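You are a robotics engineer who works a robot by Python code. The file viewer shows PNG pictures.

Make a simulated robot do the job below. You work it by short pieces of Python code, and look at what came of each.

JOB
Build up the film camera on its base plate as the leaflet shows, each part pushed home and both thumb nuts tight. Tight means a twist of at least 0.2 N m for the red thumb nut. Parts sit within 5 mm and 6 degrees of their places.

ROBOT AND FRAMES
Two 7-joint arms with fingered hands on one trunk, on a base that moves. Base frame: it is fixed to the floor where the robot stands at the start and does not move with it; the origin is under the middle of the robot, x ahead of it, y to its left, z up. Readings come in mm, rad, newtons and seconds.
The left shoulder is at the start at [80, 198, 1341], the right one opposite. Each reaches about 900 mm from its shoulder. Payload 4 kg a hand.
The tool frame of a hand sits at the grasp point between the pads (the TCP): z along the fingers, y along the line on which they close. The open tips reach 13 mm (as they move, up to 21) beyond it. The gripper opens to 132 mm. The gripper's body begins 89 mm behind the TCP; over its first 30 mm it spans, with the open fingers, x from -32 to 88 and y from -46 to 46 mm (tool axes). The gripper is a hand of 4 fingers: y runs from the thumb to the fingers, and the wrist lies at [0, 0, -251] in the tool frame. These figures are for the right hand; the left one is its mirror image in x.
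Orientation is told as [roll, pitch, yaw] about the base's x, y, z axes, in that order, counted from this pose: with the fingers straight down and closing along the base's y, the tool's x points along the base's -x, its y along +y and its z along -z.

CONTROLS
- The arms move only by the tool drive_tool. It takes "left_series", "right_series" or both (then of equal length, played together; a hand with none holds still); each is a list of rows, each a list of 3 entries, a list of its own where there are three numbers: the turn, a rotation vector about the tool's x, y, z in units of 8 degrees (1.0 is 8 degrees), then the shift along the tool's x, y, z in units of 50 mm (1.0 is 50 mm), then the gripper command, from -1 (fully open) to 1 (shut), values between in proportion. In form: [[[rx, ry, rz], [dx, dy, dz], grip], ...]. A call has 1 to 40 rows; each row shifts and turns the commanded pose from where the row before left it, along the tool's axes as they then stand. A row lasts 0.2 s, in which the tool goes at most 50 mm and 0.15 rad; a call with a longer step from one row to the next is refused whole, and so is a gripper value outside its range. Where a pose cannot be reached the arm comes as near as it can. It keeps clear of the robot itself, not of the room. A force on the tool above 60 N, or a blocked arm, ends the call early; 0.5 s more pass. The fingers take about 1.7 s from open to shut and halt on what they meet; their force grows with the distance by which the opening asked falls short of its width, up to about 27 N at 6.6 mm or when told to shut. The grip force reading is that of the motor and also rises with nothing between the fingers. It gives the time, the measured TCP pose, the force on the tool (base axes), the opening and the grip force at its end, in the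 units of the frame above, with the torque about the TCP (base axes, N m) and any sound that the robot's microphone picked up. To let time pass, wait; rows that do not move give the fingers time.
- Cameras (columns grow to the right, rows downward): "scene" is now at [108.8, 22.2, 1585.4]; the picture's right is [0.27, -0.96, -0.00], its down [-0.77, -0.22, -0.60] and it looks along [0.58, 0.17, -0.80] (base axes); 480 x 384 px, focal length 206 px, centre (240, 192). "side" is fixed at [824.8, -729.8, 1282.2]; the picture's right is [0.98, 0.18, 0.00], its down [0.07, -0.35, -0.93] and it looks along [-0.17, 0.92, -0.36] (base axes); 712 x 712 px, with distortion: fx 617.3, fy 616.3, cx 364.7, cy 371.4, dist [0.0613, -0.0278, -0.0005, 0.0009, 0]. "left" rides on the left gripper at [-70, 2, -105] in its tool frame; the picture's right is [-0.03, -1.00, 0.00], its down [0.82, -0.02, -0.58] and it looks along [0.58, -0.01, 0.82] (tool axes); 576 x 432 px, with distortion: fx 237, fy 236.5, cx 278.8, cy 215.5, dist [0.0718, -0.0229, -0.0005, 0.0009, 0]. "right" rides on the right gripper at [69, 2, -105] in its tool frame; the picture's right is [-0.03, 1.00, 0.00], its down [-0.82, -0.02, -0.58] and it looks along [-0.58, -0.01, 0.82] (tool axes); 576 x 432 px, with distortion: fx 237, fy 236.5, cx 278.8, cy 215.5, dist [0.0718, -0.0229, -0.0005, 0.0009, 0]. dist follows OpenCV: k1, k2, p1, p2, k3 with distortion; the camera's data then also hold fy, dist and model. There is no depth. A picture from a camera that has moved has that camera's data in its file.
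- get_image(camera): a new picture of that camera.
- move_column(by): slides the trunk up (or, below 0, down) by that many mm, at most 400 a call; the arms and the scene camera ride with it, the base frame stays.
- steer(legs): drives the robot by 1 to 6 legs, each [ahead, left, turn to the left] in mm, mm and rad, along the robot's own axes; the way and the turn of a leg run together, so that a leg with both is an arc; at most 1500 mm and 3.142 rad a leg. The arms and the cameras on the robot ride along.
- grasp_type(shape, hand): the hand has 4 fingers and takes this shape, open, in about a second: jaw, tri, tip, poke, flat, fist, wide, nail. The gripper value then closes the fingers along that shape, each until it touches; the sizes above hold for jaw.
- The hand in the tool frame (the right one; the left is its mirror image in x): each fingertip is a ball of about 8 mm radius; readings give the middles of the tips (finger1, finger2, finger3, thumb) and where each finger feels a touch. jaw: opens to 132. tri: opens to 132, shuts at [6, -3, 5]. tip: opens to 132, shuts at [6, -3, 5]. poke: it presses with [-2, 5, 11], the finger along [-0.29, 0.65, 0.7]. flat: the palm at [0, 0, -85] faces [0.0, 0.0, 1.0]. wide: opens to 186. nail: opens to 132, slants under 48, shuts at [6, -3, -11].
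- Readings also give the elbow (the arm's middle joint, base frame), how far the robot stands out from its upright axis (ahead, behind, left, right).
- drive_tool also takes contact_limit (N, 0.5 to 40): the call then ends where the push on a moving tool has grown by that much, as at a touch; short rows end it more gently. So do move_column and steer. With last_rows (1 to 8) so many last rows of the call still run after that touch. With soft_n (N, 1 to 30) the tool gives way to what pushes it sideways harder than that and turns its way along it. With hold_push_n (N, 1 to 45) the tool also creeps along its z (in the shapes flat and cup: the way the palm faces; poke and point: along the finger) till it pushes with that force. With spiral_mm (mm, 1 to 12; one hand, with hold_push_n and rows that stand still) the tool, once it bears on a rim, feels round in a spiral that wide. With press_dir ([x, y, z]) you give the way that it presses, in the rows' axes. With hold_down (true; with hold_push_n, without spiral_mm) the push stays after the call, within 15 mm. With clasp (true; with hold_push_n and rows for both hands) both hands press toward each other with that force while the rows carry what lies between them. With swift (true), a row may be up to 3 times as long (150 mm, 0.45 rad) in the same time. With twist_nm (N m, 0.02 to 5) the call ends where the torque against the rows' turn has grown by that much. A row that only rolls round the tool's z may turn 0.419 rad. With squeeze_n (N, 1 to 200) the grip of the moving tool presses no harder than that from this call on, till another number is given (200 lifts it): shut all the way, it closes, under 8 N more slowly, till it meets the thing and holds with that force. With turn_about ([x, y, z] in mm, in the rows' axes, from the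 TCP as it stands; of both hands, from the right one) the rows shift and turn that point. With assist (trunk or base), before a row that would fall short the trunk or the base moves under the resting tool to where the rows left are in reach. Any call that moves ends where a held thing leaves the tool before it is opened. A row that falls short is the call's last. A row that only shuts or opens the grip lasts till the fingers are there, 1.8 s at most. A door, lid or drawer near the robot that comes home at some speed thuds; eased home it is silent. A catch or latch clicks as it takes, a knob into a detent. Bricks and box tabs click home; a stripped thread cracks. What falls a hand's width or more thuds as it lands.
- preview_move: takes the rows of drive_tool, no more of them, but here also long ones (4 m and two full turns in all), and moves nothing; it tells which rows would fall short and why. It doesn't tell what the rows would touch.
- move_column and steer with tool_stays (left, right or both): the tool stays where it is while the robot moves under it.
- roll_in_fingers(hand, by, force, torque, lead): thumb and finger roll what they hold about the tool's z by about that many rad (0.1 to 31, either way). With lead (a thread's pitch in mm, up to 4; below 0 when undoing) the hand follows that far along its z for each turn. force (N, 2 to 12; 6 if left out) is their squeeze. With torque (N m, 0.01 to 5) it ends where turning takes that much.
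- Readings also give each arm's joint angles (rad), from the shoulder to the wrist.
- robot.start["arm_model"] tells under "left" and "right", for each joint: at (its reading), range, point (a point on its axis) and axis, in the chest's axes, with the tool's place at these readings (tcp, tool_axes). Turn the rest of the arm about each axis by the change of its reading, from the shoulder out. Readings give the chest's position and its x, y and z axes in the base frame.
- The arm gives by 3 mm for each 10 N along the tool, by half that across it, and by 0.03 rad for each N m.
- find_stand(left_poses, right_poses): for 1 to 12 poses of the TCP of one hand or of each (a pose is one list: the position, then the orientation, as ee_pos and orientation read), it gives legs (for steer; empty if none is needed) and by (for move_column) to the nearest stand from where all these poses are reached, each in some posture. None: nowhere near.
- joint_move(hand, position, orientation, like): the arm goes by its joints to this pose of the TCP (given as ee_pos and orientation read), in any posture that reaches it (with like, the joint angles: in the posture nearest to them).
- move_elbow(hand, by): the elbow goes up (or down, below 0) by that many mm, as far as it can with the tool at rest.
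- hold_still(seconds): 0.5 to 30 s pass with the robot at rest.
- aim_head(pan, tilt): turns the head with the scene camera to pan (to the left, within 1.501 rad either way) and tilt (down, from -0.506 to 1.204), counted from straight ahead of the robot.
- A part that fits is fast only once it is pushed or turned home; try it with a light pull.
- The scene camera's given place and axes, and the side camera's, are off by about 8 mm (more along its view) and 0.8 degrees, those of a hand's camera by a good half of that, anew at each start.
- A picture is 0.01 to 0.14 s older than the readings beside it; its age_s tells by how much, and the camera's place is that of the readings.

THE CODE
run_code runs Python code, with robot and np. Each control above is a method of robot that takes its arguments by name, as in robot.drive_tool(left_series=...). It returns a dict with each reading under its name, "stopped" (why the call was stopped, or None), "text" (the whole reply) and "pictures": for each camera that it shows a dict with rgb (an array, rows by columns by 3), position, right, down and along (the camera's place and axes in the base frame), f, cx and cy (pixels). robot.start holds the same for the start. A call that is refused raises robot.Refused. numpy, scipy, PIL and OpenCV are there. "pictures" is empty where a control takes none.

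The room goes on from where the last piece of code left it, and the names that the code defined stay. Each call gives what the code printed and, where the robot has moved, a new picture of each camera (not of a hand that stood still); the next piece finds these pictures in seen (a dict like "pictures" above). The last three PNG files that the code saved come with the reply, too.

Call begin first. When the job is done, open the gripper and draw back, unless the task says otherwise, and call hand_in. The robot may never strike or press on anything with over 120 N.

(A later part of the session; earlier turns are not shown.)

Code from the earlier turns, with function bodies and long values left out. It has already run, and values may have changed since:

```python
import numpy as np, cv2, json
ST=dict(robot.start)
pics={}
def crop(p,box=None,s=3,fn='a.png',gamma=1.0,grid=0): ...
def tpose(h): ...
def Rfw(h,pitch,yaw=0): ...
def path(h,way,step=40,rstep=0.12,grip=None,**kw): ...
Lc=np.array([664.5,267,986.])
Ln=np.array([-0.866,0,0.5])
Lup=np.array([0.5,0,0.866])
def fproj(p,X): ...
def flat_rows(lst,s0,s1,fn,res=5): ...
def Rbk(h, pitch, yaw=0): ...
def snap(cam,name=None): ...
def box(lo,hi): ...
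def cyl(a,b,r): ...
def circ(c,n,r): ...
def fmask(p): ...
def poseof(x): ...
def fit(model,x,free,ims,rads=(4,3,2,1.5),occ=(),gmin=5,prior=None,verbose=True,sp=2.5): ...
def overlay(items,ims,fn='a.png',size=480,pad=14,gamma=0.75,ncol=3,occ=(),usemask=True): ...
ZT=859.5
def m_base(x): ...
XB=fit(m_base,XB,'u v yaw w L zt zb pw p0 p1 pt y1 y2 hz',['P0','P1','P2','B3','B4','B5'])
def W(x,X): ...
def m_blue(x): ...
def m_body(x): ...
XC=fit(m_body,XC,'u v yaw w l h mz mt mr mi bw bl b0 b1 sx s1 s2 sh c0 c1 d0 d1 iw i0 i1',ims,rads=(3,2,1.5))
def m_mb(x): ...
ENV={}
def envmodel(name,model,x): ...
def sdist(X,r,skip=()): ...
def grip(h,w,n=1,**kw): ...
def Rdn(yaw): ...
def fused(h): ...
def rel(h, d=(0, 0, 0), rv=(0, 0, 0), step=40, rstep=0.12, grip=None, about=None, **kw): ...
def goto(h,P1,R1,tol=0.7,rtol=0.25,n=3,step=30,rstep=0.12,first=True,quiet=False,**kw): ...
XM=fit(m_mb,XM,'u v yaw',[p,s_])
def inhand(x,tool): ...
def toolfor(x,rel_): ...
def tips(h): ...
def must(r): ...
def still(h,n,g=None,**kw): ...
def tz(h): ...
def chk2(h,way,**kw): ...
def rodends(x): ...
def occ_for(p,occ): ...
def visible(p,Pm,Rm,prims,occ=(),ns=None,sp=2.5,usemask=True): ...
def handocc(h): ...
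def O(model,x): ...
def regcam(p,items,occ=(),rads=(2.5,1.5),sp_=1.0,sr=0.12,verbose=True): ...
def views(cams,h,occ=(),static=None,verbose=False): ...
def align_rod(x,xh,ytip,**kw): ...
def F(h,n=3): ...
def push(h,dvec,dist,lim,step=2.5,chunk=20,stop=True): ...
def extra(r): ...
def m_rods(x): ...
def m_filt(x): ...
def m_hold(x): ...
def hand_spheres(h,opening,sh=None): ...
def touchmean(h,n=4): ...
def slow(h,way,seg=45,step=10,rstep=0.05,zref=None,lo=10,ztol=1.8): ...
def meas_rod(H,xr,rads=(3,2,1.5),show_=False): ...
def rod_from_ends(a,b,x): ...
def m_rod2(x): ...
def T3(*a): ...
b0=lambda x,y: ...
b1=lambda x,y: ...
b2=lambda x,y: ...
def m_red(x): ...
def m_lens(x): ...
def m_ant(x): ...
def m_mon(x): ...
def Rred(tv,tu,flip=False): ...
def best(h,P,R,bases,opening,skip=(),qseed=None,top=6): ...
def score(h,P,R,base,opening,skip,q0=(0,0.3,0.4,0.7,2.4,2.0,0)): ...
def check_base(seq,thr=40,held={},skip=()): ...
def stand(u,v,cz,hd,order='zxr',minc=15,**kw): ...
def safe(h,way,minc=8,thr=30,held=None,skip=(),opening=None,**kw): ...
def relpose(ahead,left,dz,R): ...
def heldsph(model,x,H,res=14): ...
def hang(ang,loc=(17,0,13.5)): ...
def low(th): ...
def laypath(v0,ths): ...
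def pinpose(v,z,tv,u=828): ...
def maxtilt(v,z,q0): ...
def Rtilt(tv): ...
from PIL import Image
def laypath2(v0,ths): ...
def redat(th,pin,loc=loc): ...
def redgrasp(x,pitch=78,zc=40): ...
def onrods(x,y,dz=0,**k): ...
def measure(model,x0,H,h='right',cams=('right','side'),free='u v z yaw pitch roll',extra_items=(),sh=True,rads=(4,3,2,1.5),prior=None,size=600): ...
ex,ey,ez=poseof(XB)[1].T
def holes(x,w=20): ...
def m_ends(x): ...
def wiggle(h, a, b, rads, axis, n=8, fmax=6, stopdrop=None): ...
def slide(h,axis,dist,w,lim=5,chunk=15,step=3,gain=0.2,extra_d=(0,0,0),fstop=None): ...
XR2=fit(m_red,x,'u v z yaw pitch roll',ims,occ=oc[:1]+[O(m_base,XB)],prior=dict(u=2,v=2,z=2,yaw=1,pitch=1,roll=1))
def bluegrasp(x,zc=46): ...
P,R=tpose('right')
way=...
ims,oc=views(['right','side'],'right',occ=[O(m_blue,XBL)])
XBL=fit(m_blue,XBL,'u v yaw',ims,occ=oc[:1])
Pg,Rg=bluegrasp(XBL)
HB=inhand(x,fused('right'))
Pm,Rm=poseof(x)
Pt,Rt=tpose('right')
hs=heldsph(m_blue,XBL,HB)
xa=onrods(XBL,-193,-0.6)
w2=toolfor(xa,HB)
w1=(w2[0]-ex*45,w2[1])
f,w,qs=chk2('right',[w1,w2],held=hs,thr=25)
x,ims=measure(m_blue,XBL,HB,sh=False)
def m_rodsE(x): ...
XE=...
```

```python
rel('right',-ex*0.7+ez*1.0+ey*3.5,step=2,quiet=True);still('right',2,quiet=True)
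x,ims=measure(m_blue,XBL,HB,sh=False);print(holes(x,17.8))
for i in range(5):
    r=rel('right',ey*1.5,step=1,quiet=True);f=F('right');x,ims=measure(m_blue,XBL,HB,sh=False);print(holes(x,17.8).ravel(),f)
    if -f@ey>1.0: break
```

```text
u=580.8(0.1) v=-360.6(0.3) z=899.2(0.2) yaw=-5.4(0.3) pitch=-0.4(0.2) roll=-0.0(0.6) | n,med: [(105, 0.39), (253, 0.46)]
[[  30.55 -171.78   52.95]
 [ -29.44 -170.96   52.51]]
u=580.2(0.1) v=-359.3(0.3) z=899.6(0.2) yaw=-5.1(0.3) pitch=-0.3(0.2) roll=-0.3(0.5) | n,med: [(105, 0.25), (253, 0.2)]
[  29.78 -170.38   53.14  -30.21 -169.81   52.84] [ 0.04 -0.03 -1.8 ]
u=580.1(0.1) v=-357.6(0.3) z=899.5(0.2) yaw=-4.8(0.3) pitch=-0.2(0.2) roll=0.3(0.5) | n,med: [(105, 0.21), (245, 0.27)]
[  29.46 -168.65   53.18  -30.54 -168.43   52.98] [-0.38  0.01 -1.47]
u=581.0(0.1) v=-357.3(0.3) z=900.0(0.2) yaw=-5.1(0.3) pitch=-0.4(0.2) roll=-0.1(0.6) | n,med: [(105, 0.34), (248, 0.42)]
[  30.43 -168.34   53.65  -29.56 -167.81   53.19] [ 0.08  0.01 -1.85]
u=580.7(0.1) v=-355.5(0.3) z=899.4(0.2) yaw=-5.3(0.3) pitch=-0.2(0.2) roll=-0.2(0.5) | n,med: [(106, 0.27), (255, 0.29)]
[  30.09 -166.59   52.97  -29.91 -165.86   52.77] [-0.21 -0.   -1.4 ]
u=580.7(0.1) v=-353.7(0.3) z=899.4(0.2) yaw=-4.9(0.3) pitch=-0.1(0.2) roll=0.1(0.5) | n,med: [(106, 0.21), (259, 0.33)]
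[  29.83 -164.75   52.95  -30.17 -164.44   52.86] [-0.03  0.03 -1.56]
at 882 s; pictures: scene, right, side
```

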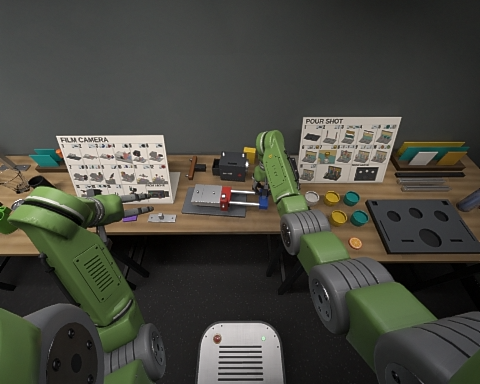

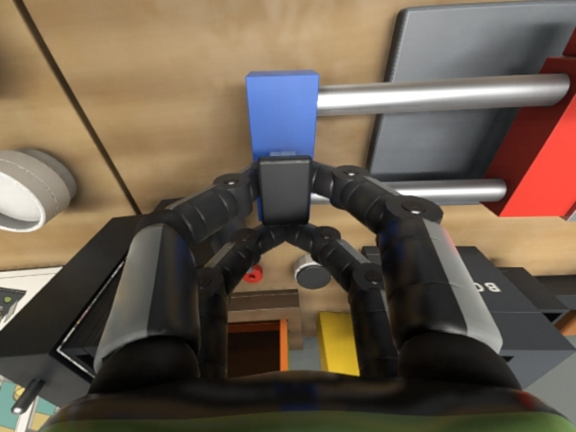

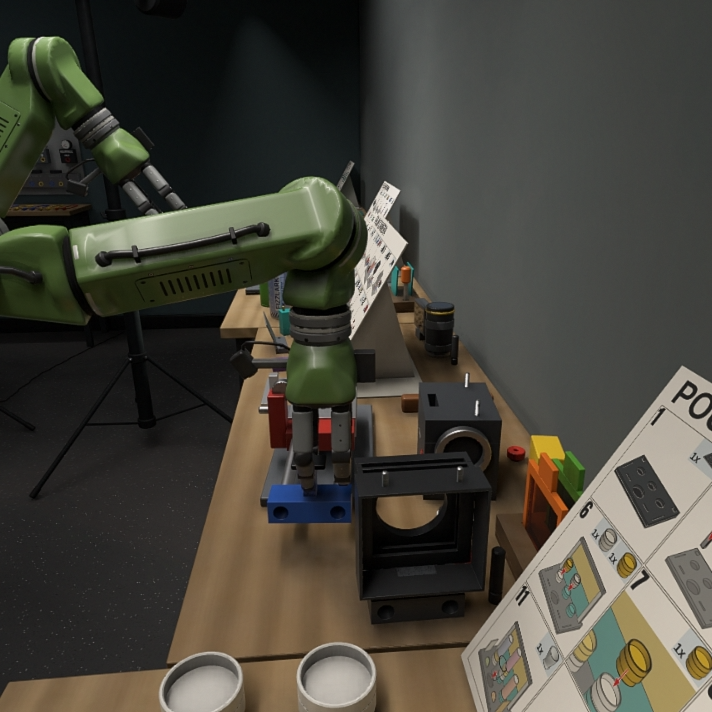

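```python
P,R=tpose('right');chk2('right',[(P+ey*125,R)],thr=25)
slide('right',ey,112,1.5,lim=3.5,extra_d=ez*0.3)
x,ims=measure(m_blue,XBL,HB,sh=False);print(holes(x,17.8))
```

```text
check right IKfail [] near {'rods': (18, 0, 'finger'), 'red': (14, 0, 'finger')} q_end [-0.38  1.08 -0.09  0.5   2.56  1.8   1.47]
  adv 14.7 ax 0.3 lat [ 0.39 -0.03  0.97] M [ 0.03 -0.01  0.03] op 8.2 
  adv 30.5 ax -0.1 lat [ 0.1  -0.01  0.35] M [-0.01 -0.05 -0.02] op 8.2 
  adv 44.8 ax -0.1 lat [ 0.18 -0.01  1.02] M [0.04 0.02 0.02] op 8.2 
  adv 58.3 ax 0.4 lat [-0.38  0.03  0.75] M [-0.    0.02  0.  ] op 8.2 
  adv 76.0 ax 0.1 lat [-0.22  0.02  1.07] M [0.   0.01 0.  ] op 8.3 
  adv 89.5 ax 0.4 lat [-0.42  0.03  1.36] M [0.01 0.02 0.02] op 8.3 
  adv 105.5 ax 0.0 lat [-0.41  0.03  1.84] M [0.   0.   0.02] op 8.3 
  adv 110.9 ax -0.3 lat [ 0.28 -0.02  0.01] M [ 0.01 -0.05 -0.01] op 8.3 
u=589.5(0.1) v=-242.2(0.3) z=899.8(0.2) yaw=-4.7(0.4) pitch=0.3(0.2) roll=1.7(0.6) | n,med: [(100, 0.25), (233, 0.4)]
[[ 29.71 -53.11  53.62]
 [-30.29 -53.03  53.94]]
at 900 s; pictures: scene, right, side
```

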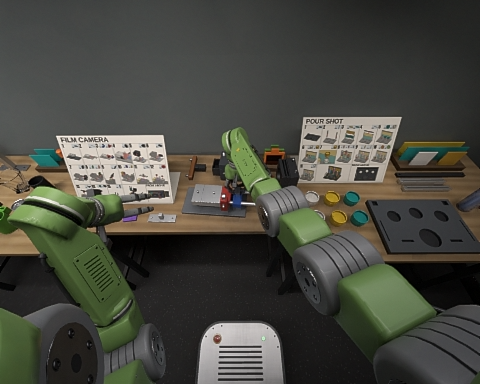

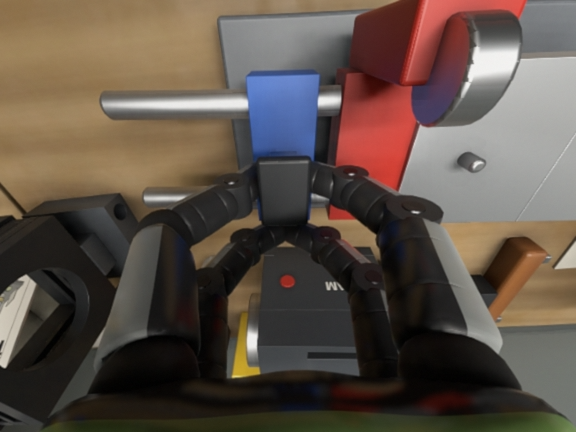

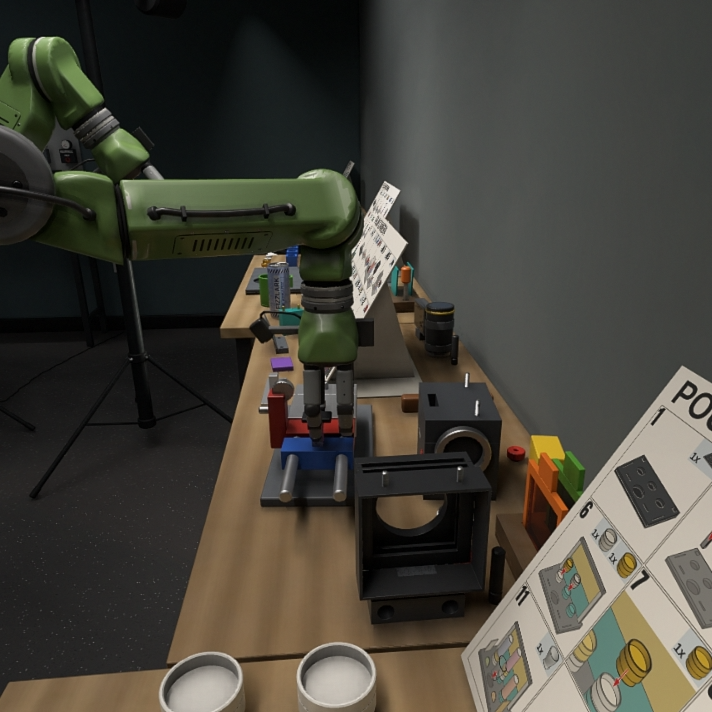

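```python
slide('right',ey,20,1.5,lim=4,chunk=10,step=1.5)
x,ims=measure(m_blue,XBL,HB,sh=False);print(holes(x,17.8))
grip('right',12,n=2,quiet=True);grip('right',38,n=2,quiet=True);must(rel('right',[0,0,50],step=10,quiet=True,contact_limit=4))
ims,oc=views(['right','side'],'right',occ=[O(m_blue,x)])
XBL2=fit(m_blue,x,'u v z yaw',ims,occ=oc[:1]+[O(m_red,XR2)]);print(holes(XBL2,17.8));envmodel('blue',m_blue,XBL2)
print([k for k in pics if k[0]=='L'])
```

```text
adv 10.8 ax -0.1 lat [-0.12  0.01  0.4 ] M [-0.05 -0.04  0.02] op 8.3 
  adv 13.5 ax 2.6 lat [-0.08  0.01  0.13] M [-0.02 -0.06  0.06] op 8.4 STOP stopped in row 6 (right hand): the force on the tool changed by as muc
u=590.9(0.2) v=-230.9(0.3) z=900.1(0.2) yaw=-4.7(0.3) pitch=0.1(0.2) roll=-0.9(0.6) | n,med: [(96, 0.23), (243, 0.3)]
[[ 30.19 -41.12  53.26]
 [-29.81 -41.03  53.41]]
u=591.0(0.1) v=-230.8(0.1) z=898.6(0.2) yaw=-4.8(0.2) | n,med: [(218, 0.39), (310, 0.45)]
[[ 30.29 -41.08  51.71]
 [-29.71 -40.84  51.87]]
['L0', 'L1', 'L2', 'LC0', 'LC1', 'LC2', 'LC3', 'LC4', 'LC5', 'LC6', 'LC7', 'LC8', 'LC10']
at 909 s; pictures: scene, right, side
```

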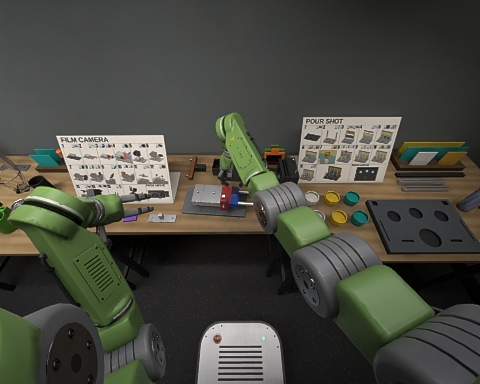

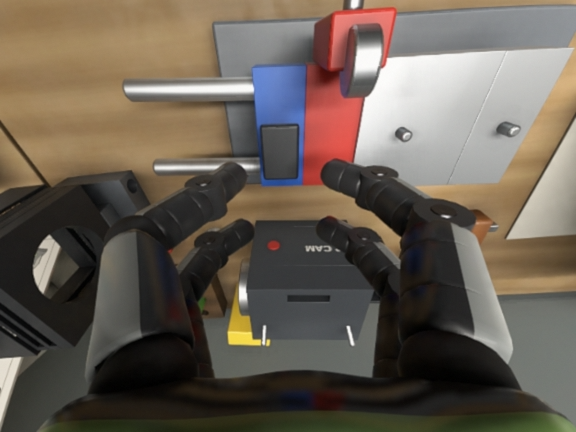

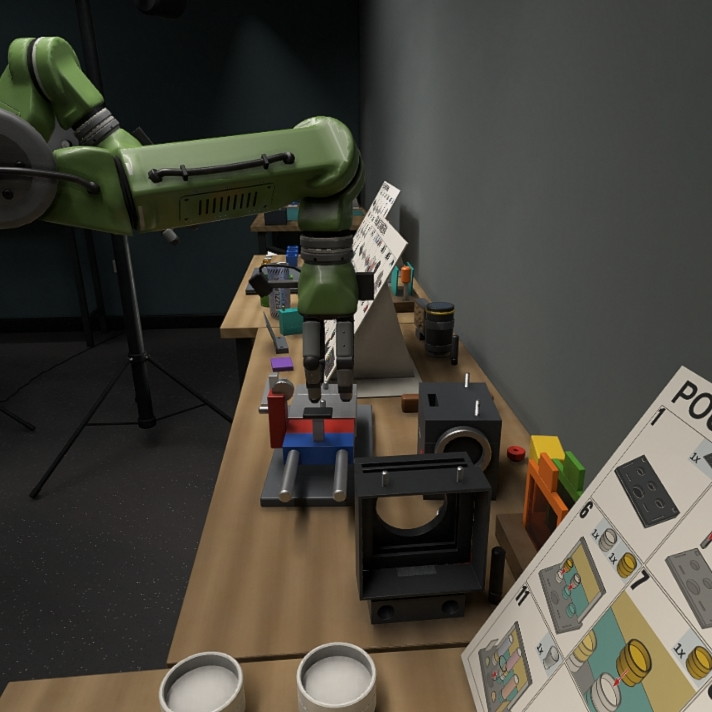

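```python
print(Lc,Lup,Ln)
tiles=[cv2.resize(pics[n]['rgb'],(576,432)) for n in ['LC0','LC1','LC2','LC3','LC4','LC5','LC6','LC7','LC8','LC10']]
tiles+=[np.zeros_like(tiles[0])]*2
Image.fromarray(np.vstack([np.hstack(tiles[i:i+3]) for i in range(0,12,3)])).save('a.png')
```

```text
[664.5 267.  986. ] [0.5  0.   0.87] [-0.87  0.    0.5 ]
at 909 s; pictures: a.png
```

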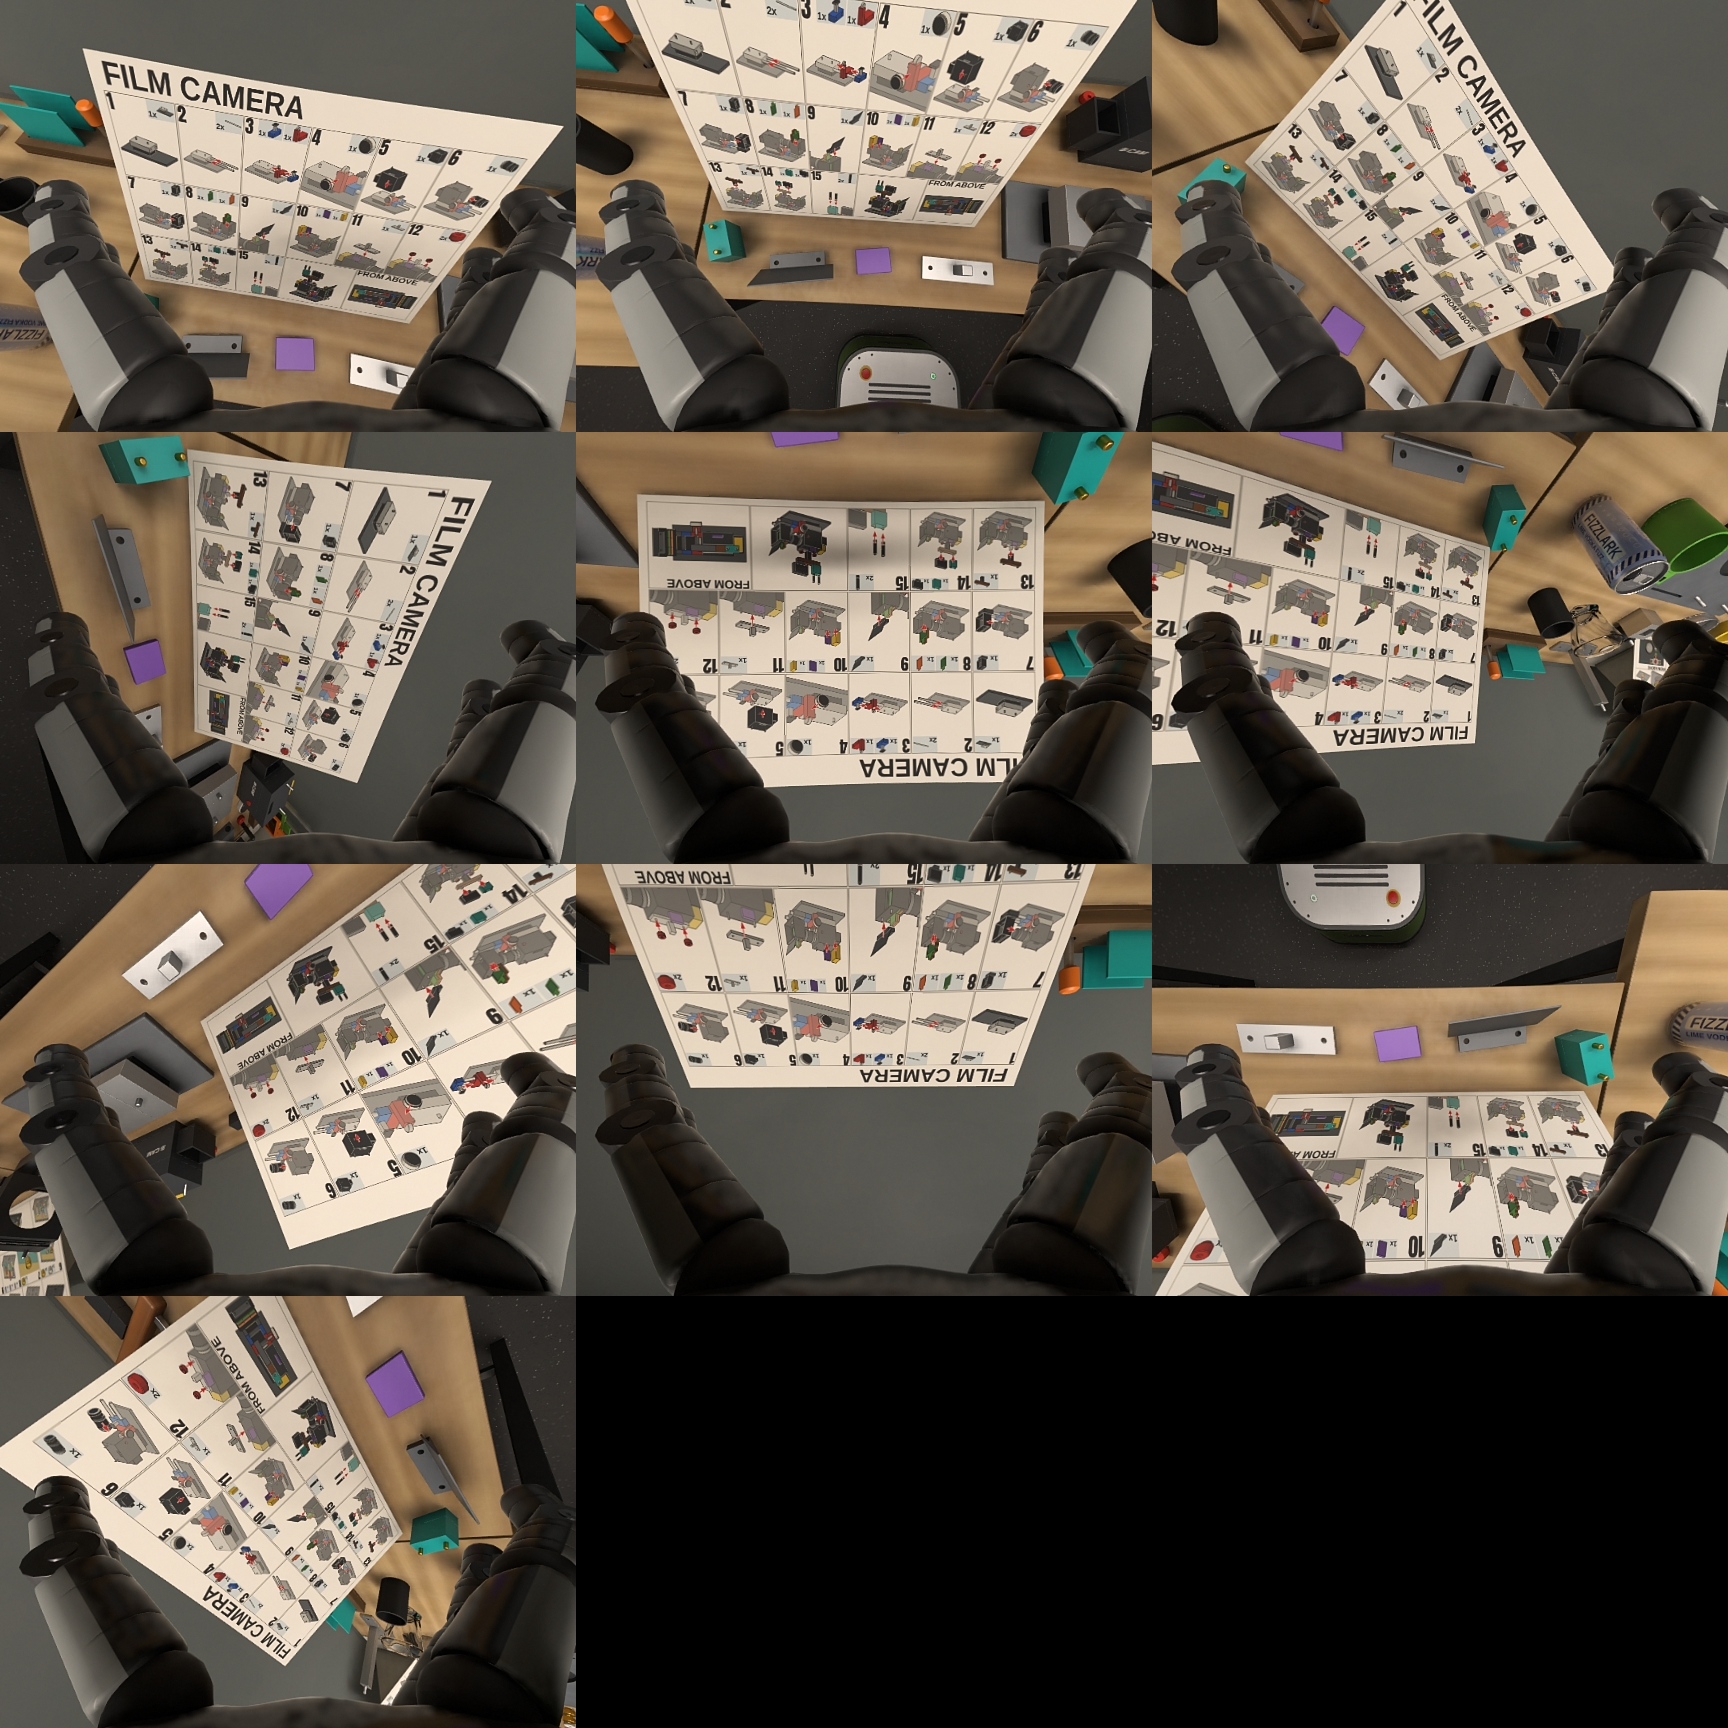

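```python
def bestview(v,s,hw=30):
    X=Lc+s*Lup+np.array([0,v-Lc[1],0]);Cn=np.array([X+Lup*a+np.array([0,b,0]) for a in(-hw,0,hw) for b in(-hw,0,hw)]);out=[]
    for n,p in pics.items():
        if p.get('cam') not in('left','right'): continue
        if (p['position']-X)@Ln<20 or ((Cn-p['position'])@p['along']<20).any(): continue
        uv=fproj(p,Cn);H,W_=p['rgb'].shape[:2]
        if (uv<3).any() or (uv[:,0]>W_-3).any() or (uv[:,1]>H-60).any(): continue
        if np.abs((Cn-p['position'])@p['right']/((Cn-p['position'])@p['along'])).max()>1.3: continue
        if 'fm' not in p: p['fm']=fmask(p)
        if p['fm'][uv[:,1].astype(int),uv[:,0].astype(int)].any(): continue
        J=np.c_[(uv[7]-uv[1]),(uv[5]-uv[3])]/(2*hw);out.append((round(np.linalg.svd(J)[1].min(),2),n))
    return sorted(out)[::-1][:3]
for s in(75,-15,-95):
    print([bestview(v,s) for v in(430,365,300,232,165,95)])
```

```text
[[(np.float64(1.2), 'row2_0'), (np.float64(0.96), 'LC3'), (np.float64(0.91), 'LC4')], [(np.float64(1.22), 'row2_0'), (np.float64(0.93), 'LC1'), (np.float64(0.91), 'LC4')], [(np.float64(1.93), 'row1_2'), (np.float64(1.92), 'row1_1'), (np.float64(1.2), 'row2_1')], [(np.float64(1.99), 'row1_2'), (np.float64(1.98), 'row1_1'), (np.float64(1.21), 'row2_1')], [(np.float64(1.87), 'row1_0'), (np.float64(1.2), 'row2_2'), (np.float64(0.94), 'LC6')], [(np.float64(1.94), 'row1_0'), (np.float64(1.21), 'row2_2'), (np.float64(1.04), 'LC10')]]
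[[(np.float64(1.99), 'row2_0'), (np.float64(1.34), 'row3_2'), (np.float64(0.95), 'LC7')], [(np.float64(2.04), 'row2_0'), (np.float64(1.38), 'row3_2'), (np.float64(0.99), 'LC7')], [(np.float64(1.97), 'row2_1'), (np.float64(1.32), 'row3_1'), (np.float64(1.01), 'LC7')], [(np.float64(2.02), 'row2_1'), (np.float64(1.35), 'row3_1'), (np.float64(1.01), 'LC7')], [(np.float64(1.96), 'row2_2'), (np.float64(1.35), 'row3_0'), (np.float64(1.33), 'row3_1')], [(np.float64(2.0), 'row2_2'), (np.float64(1.37), 'row3_0'), (np.float64(0.95), 'LC10')]]
[[(np.float64(1.8), 'row3_2'), (np.float64(0.91), 'LC4'), (np.float64(0.9), 'L1')], [(np.float64(1.88), 'row3_2'), (np.float64(0.91), 'LC4'), (np.float64(0.91), 'L1')], [(np.float64(1.83), 'row3_2'), (np.float64(1.76), 'row3_1'), (np.float64(0.91), 'LC4')], [(np.float64(1.83), 'row3_1'), (np.float64(0.92), 'LC4'), (np.float64(0.91), 'L2')], [(np.float64(1.85), 'row3_0'), (np.float64(1.77), 'row3_1'), (np.float64(0.94), 'LC4')], [(np.float64(1.88), 'row3_0'), (np.float64(0.96), 'LC4'), (np.float64(0.91), 'L2')]]
at 909 s; pictures: none, as the robot has not moved
```

```python
flat_rows([('row1_2',345,200),('row1_0',200,50)],125,25,'a.png',res=6)
flat_rows([('row2_0',465,335),('row2_1',335,200),('row2_2',200,50)],32,-62,'b.png',res=4.8)
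flat_rows([('row3_2',465,290),('row3_1',290,160),('row3_0',160,50)],-55,-145,'c.png',res=4.8)
```

```text
at 909 s; pictures: a.png, b.png, c.png
```

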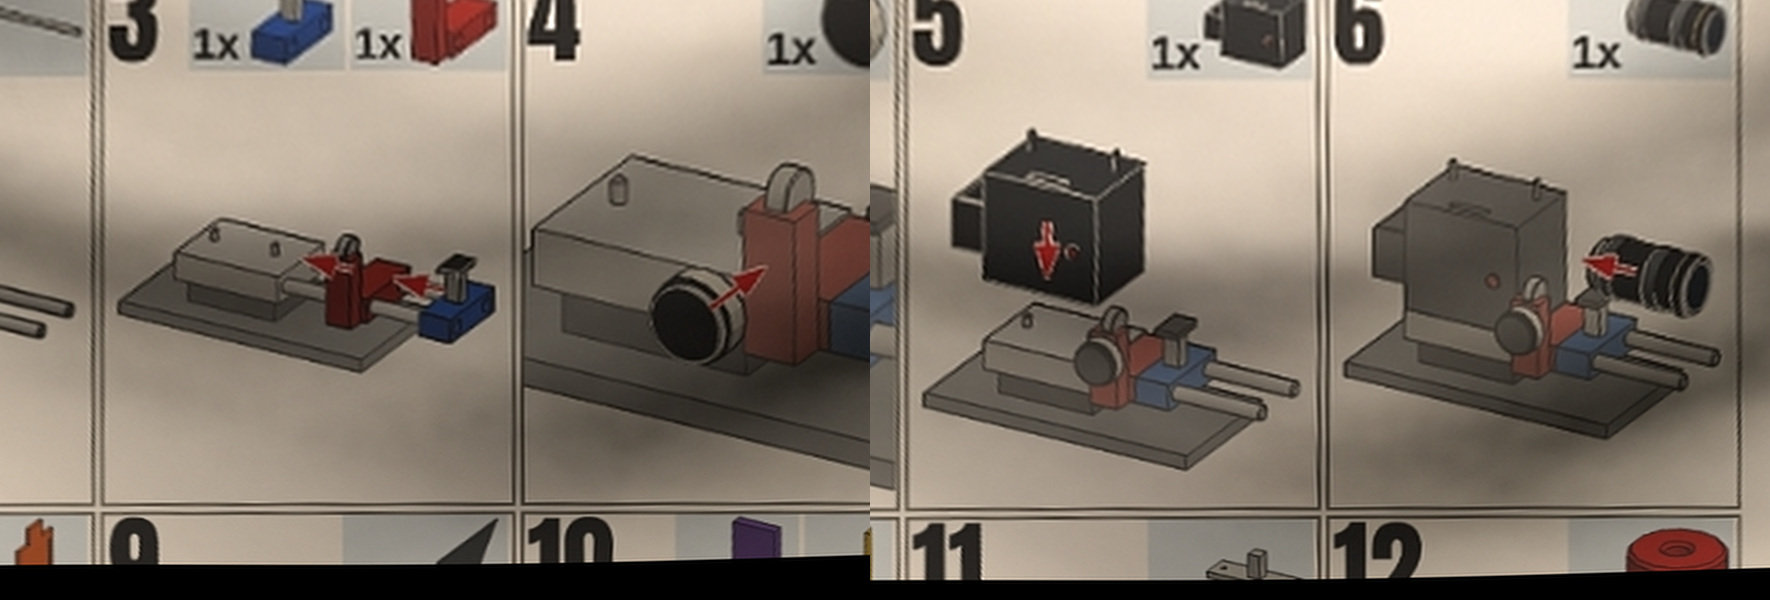

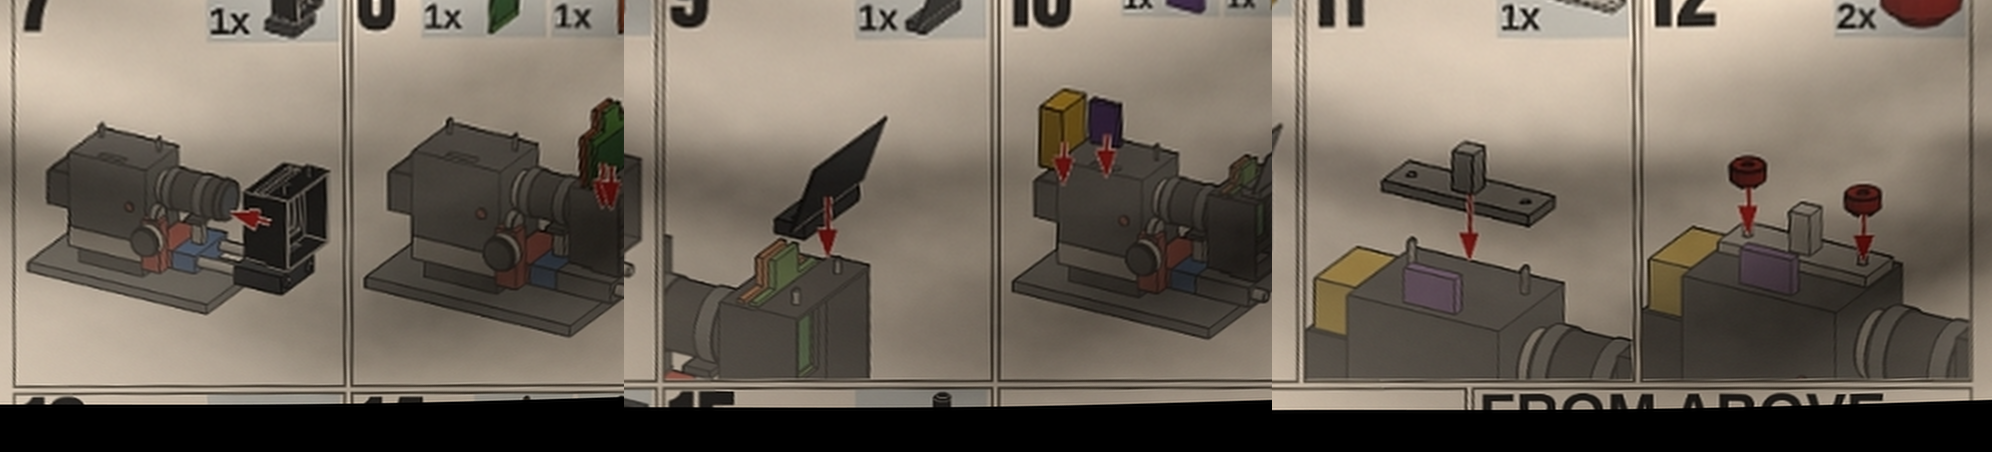

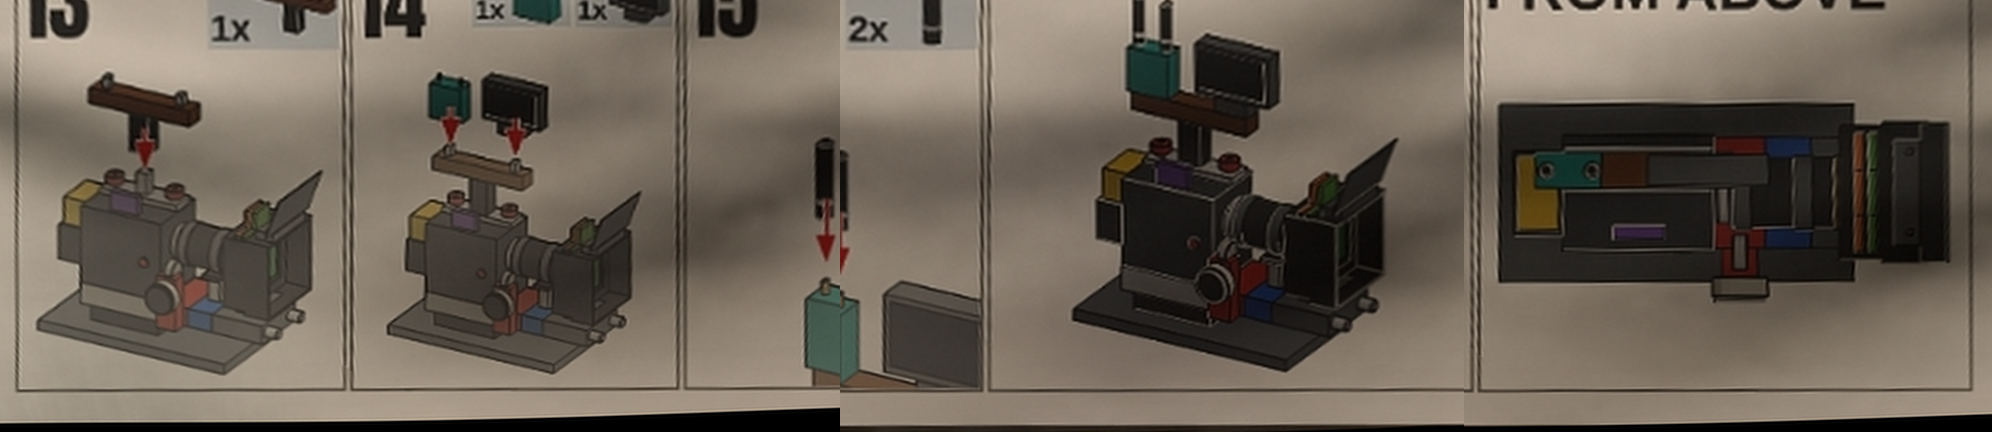

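```python
STATIC=[(m_base,XB),(m_body,XC),(m_red,XR2),(m_blue,XBL2),(m_mb,XM)]
P,R=tpose('right')
safe('right',[(P+[0,0,70],R),(np.array([720,-330,1040.]),Rdn(0))],step=30,quiet=True)
grip('right',70,n=2,quiet=True);snap('right','K0');snap('side','K0s')
stand(40,-250,1406,0,'x')
safe('right',[(np.array([800,-345,1035.]),Rdn(0))],step=30,quiet=True);still('right',2,quiet=True);snap('right','K1')
crop(pics['K0'],s=2,fn='a.png');crop(pics['K1'],s=2,fn='b.png')
```

```text
check right IKfail [1] near {} q_end [-0.17  1.48 -0.26  0.25  2.66  1.71  1.26]
Traceback (most recent call last):
  File "code141", line 3, in <module>
    safe('right',[(P+[0,0,70],R),(np.array([720,-330,1040.]),Rdn(0))],step=30,quiet=True)
    ~~~~^^^^^^^^^^^^^^^^^^^^^^^^^^^^^^^^^^^^^^^^^^^^^^^^^^^^^^^^^^^^^^^^^^^^^^^^^^^^^^^^^
  File "code85", line 36, in safe
    if f or min([v[0] for v in w.values()]+[99])<minc: raise Stop('check')
                                                       ^^^^^^^^^^^^^^^^^^^
Stop: check
at 909 s; pictures: none, as the robot has not moved
```

```python
P,R=tpose('right')
safe('right',[(P+[0,-40,70],R)],step=30,quiet=True)
stand(70,-230,1406,0,'x')
safe('right',[(np.array([720,-330,1040.]),Rdn(0))],step=30,quiet=True)
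grip('right',70,n=2,quiet=True);snap('right','K0');snap('side','K0s')
safe('right',[(np.array([800,-335,1035.]),Rdn(0))],step=30,quiet=True);still('right',2,quiet=True);snap('right','K1')
crop(pics['K0'],s=2,fn='a.png');crop(pics['K1'],s=2,fn='b.png')
```

```text
check right IKfail [] near {} q_end [-0.31  0.84  0.34  0.71  2.21  2.41  1.05]
base check {}
stand (array([  70.69, -230.76,    0.  ]), np.float64(0.05729577951308237)) 1406.2
check right IKfail [] near {} q_end [-0.17  0.69  0.42  0.78  2.23  2.4   0.82]
check right IKfail [0] near {} q_end [-0.14  1.61 -0.36  0.09  2.7   1.56  1.26]
Traceback (most recent call last):
  File "code142", line 6, in <module>
    safe('right',[(np.array([800,-335,1035.]),Rdn(0))],step=30,quiet=True);still('right',2,quiet=True);snap('right','K1')
    ~~~~^^^^^^^^^^^^^^^^^^^^^^^^^^^^^^^^^^^^^^^^^^^^^^^^^^^^^^^^^^^^^^^^^^
  File "code85", line 36, in safe
    if f or min([v[0] for v in w.values()]+[99])<minc: raise Stop('check')
                                                       ^^^^^^^^^^^^^^^^^^^
Stop: check
at 915 s; pictures: scene, right, left, side
```

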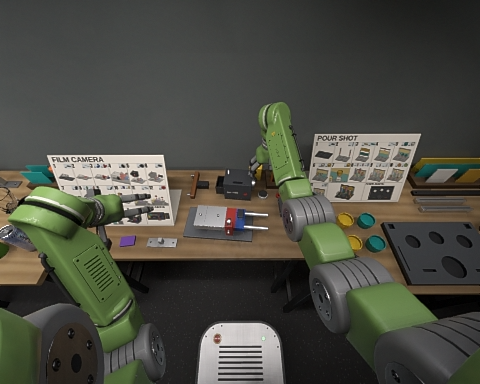

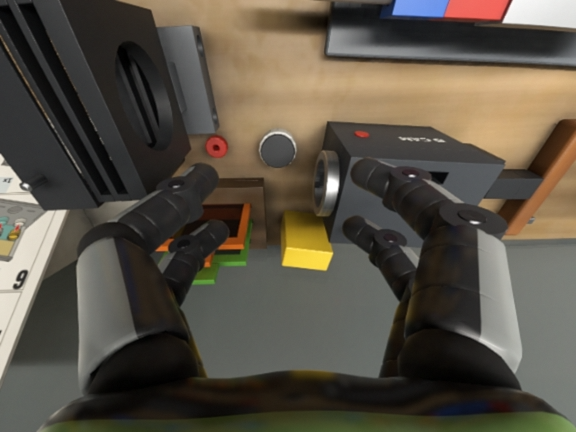

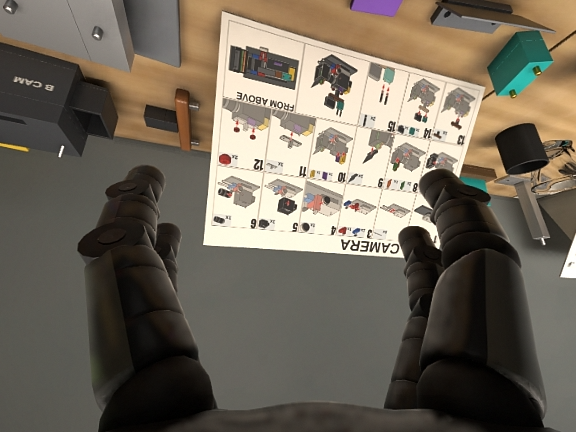

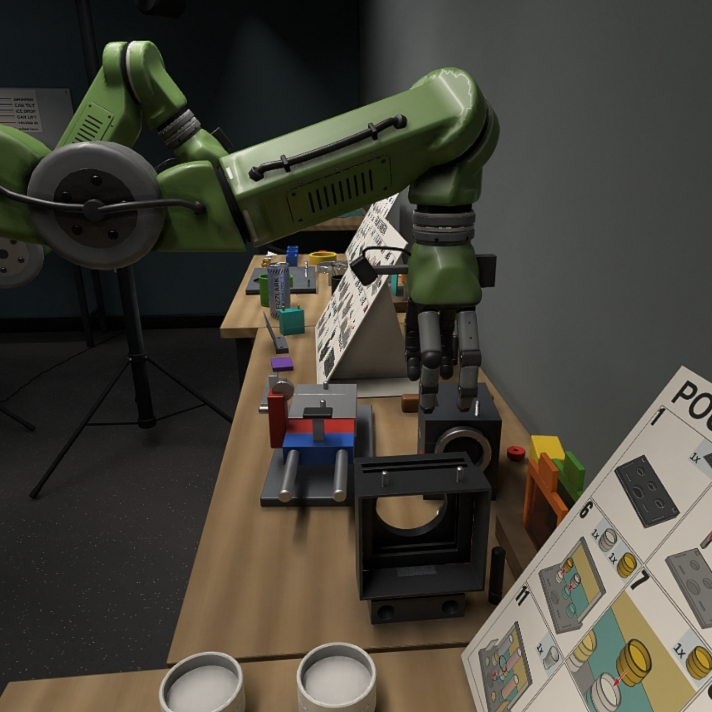

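```python
safe('right',[(np.array([690,-335,975.]),Rfw('right',35,0))],step=20,quiet=True);still('right',2,quiet=True);snap('right','K1')
def m_knob(x): return [cyl([0,0,0],[0,0,x['h1']],x['r']),cyl([0,0,x['h1']],[0,0,x['h']],x['r2'])]
def m_nut(x): return [cyl([0,0,0],[0,0,x['h']],x['r']),circ([0,0,x['h']],[0,0,1],x['ri'])]
def m_box(x): return [box([-x['a']/2,-x['b']/2,0],[x['a']/2,x['b']/2,x['h']])]
oc=[handocc('right')]
for n in('K0','K1'): pics[n]=regcam(pics[n],STATIC,oc)
crop(pics['K1'],s=2,fn='b.png')
XK=fit(m_knob,dict(u=745,v=-335,z=ZT,h1=14,h=19.5,r=21,r2=19),'u v h1 h r r2',['K0','K1'],rads=(4,3,2,1.5,1.2),sp=1.5)
XN1=fit(m_nut,dict(u=739,v=-407,z=ZT,h=13,r=12,ri=3.5),'u v h r ri',['K0','K1'],rads=(4,3,2,1.5,1.2),sp=1.0,occ=[O(m_mb,XM)])
overlay([(m_knob,XK),(m_nut,XN1)],['K0','K1'],size=600)
```

```text
check right IKfail [] near {'body': (14, 0, 'finger'), 'mb': (16, 0, 'finger')} q_end [-0.23  0.05  0.37  1.55  2.52  1.63  1.3 ]
reg right [-0.61  0.31 -0.77 -0.06  0.06 -0.09] 1247
reg right [-0.69  1.   -0.2  -0.11  0.1  -0.  ] 764
u=745.1(0.4) v=-334.8(0.2) h1=15.9(0.5) h=17.0(0.6) r=19.9(0.3) r2=20.1(0.2) | n,med: [(145, 0.26), (112, 0.42)]
u=740.2(0.6) v=-406.4(0.4) h=13.4(0.7) r=11.8(0.2) ri=3.2(0.4) | n,med: [(104, 0.35), (73, 0.3)]
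at 917 s; pictures: scene, right, side, b.png, a.png
```

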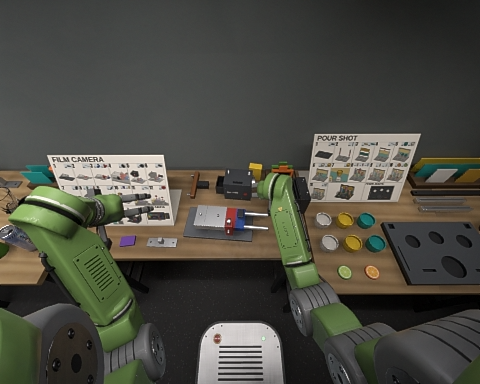

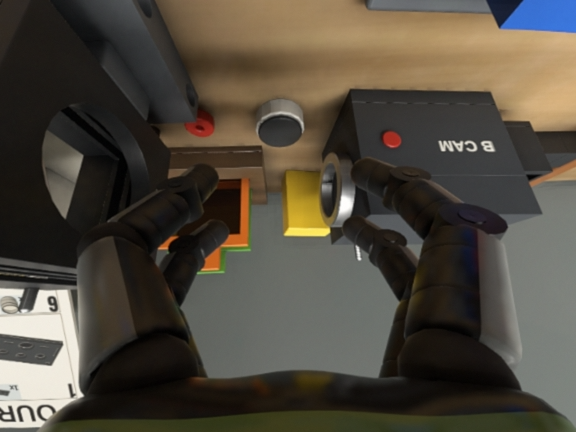

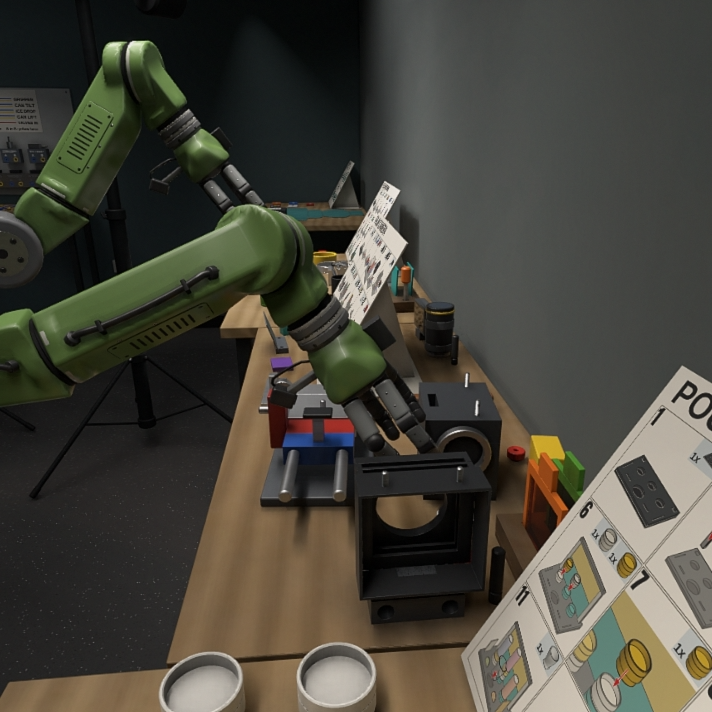

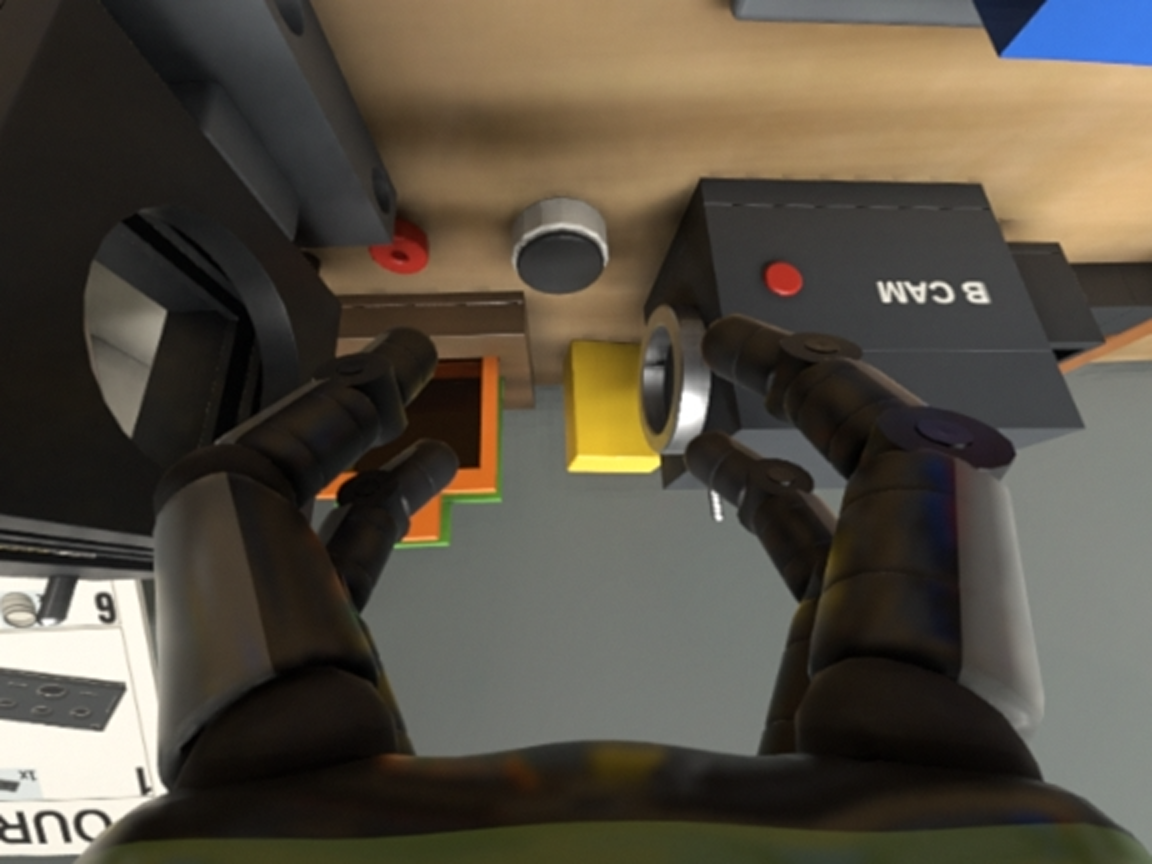

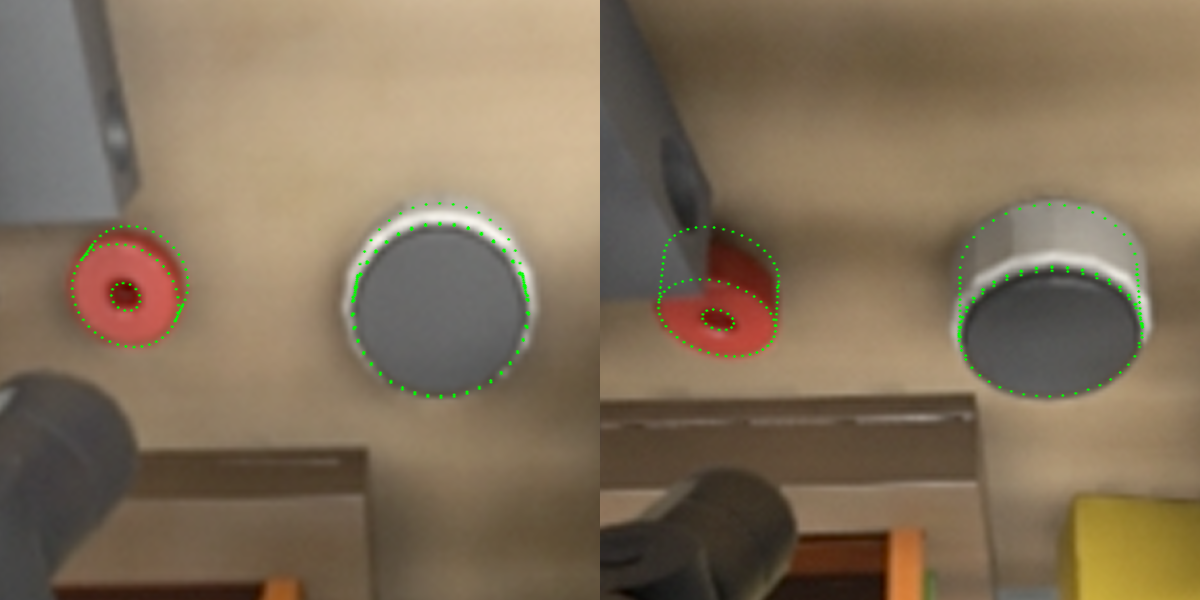

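```python
XK=fit(m_knob,dict(u=745,v=-334.8,z=ZT,h1=14,h=19,r=22.2,r2=19.5),'u v h1 h r r2',['K0','K1'],rads=(1.2,1.0),sp=1.5,gmin=2)
overlay([(m_knob,XK)],['K0','K1'],size=500)
envmodel('nut1',m_nut,XN1);envmodel('knob',m_knob,XK)
print(ENV['battery'][0][2:],ENV['holder'][0][2:])
res=[]
for yaw in range(-180,180,10):
    R=Rdn(yaw);P=np.array([XK['u'],XK['v'],ZT+16.5]);HS=hand_spheres('right',50,'jaw');X=HS[:,:3]@R.T+P
    D=sdist(X,HS[:,3],('knob','table'));k=min(D,key=lambda k:D[k][0]);res.append((yaw,round(D[k][0]),k))
print(res)
```

```text
u=744.5(0.4) v=-334.7(0.2) h1=15.4(0.6) h=19.0(0.5) r=22.0(0.2) r2=19.5(0.2) | n,med: [(134, 0.24), (124, 0.36)]
(array([ 835. , -340. ,  859.5]), array([ 885., -275.,  950.])) (array([-52.3 , -64.68,   0.  ]), array([52.3 , 64.68, 27.61]))
[(-180, -16, 'body'), (-170, -16, 'body'), (-160, -16, 'body'), (-150, -16, 'body'), (-140, -11, 'body'), (-130, -6, 'body'), (-120, -18, 'body'), (-110, -8, 'body'), (-100, -7, 'holder'), (-90, -6, 'holder'), (-80, 1, 'body'), (-70, -8, 'body'), (-60, -15, 'body'), (-50, -14, 'body'), (-40, -16, 'body'), (-30, -16, 'body'), (-20, -16, 'body'), (-10, -16, 'body'), (0, -16, 'body'), (10, -16, 'body'), (20, -16, 'body'), (30, -16, 'body'), (40, -11, 'body'), (50, -3, 'body'), (60, 1, 'holder'), (70, -4, 'holder'), (80, -7, 'holder'), (90, -6, 'holder'), (100, 1, 'body'), (110, -8, 'body'), (120, -15, 'body'), (130, -14, 'body'), (140, -16, 'body'), (150, -16, 'body'), (160, -16, 'body'), (170, -16, 'body')]
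at 917 s; pictures: a.png
```

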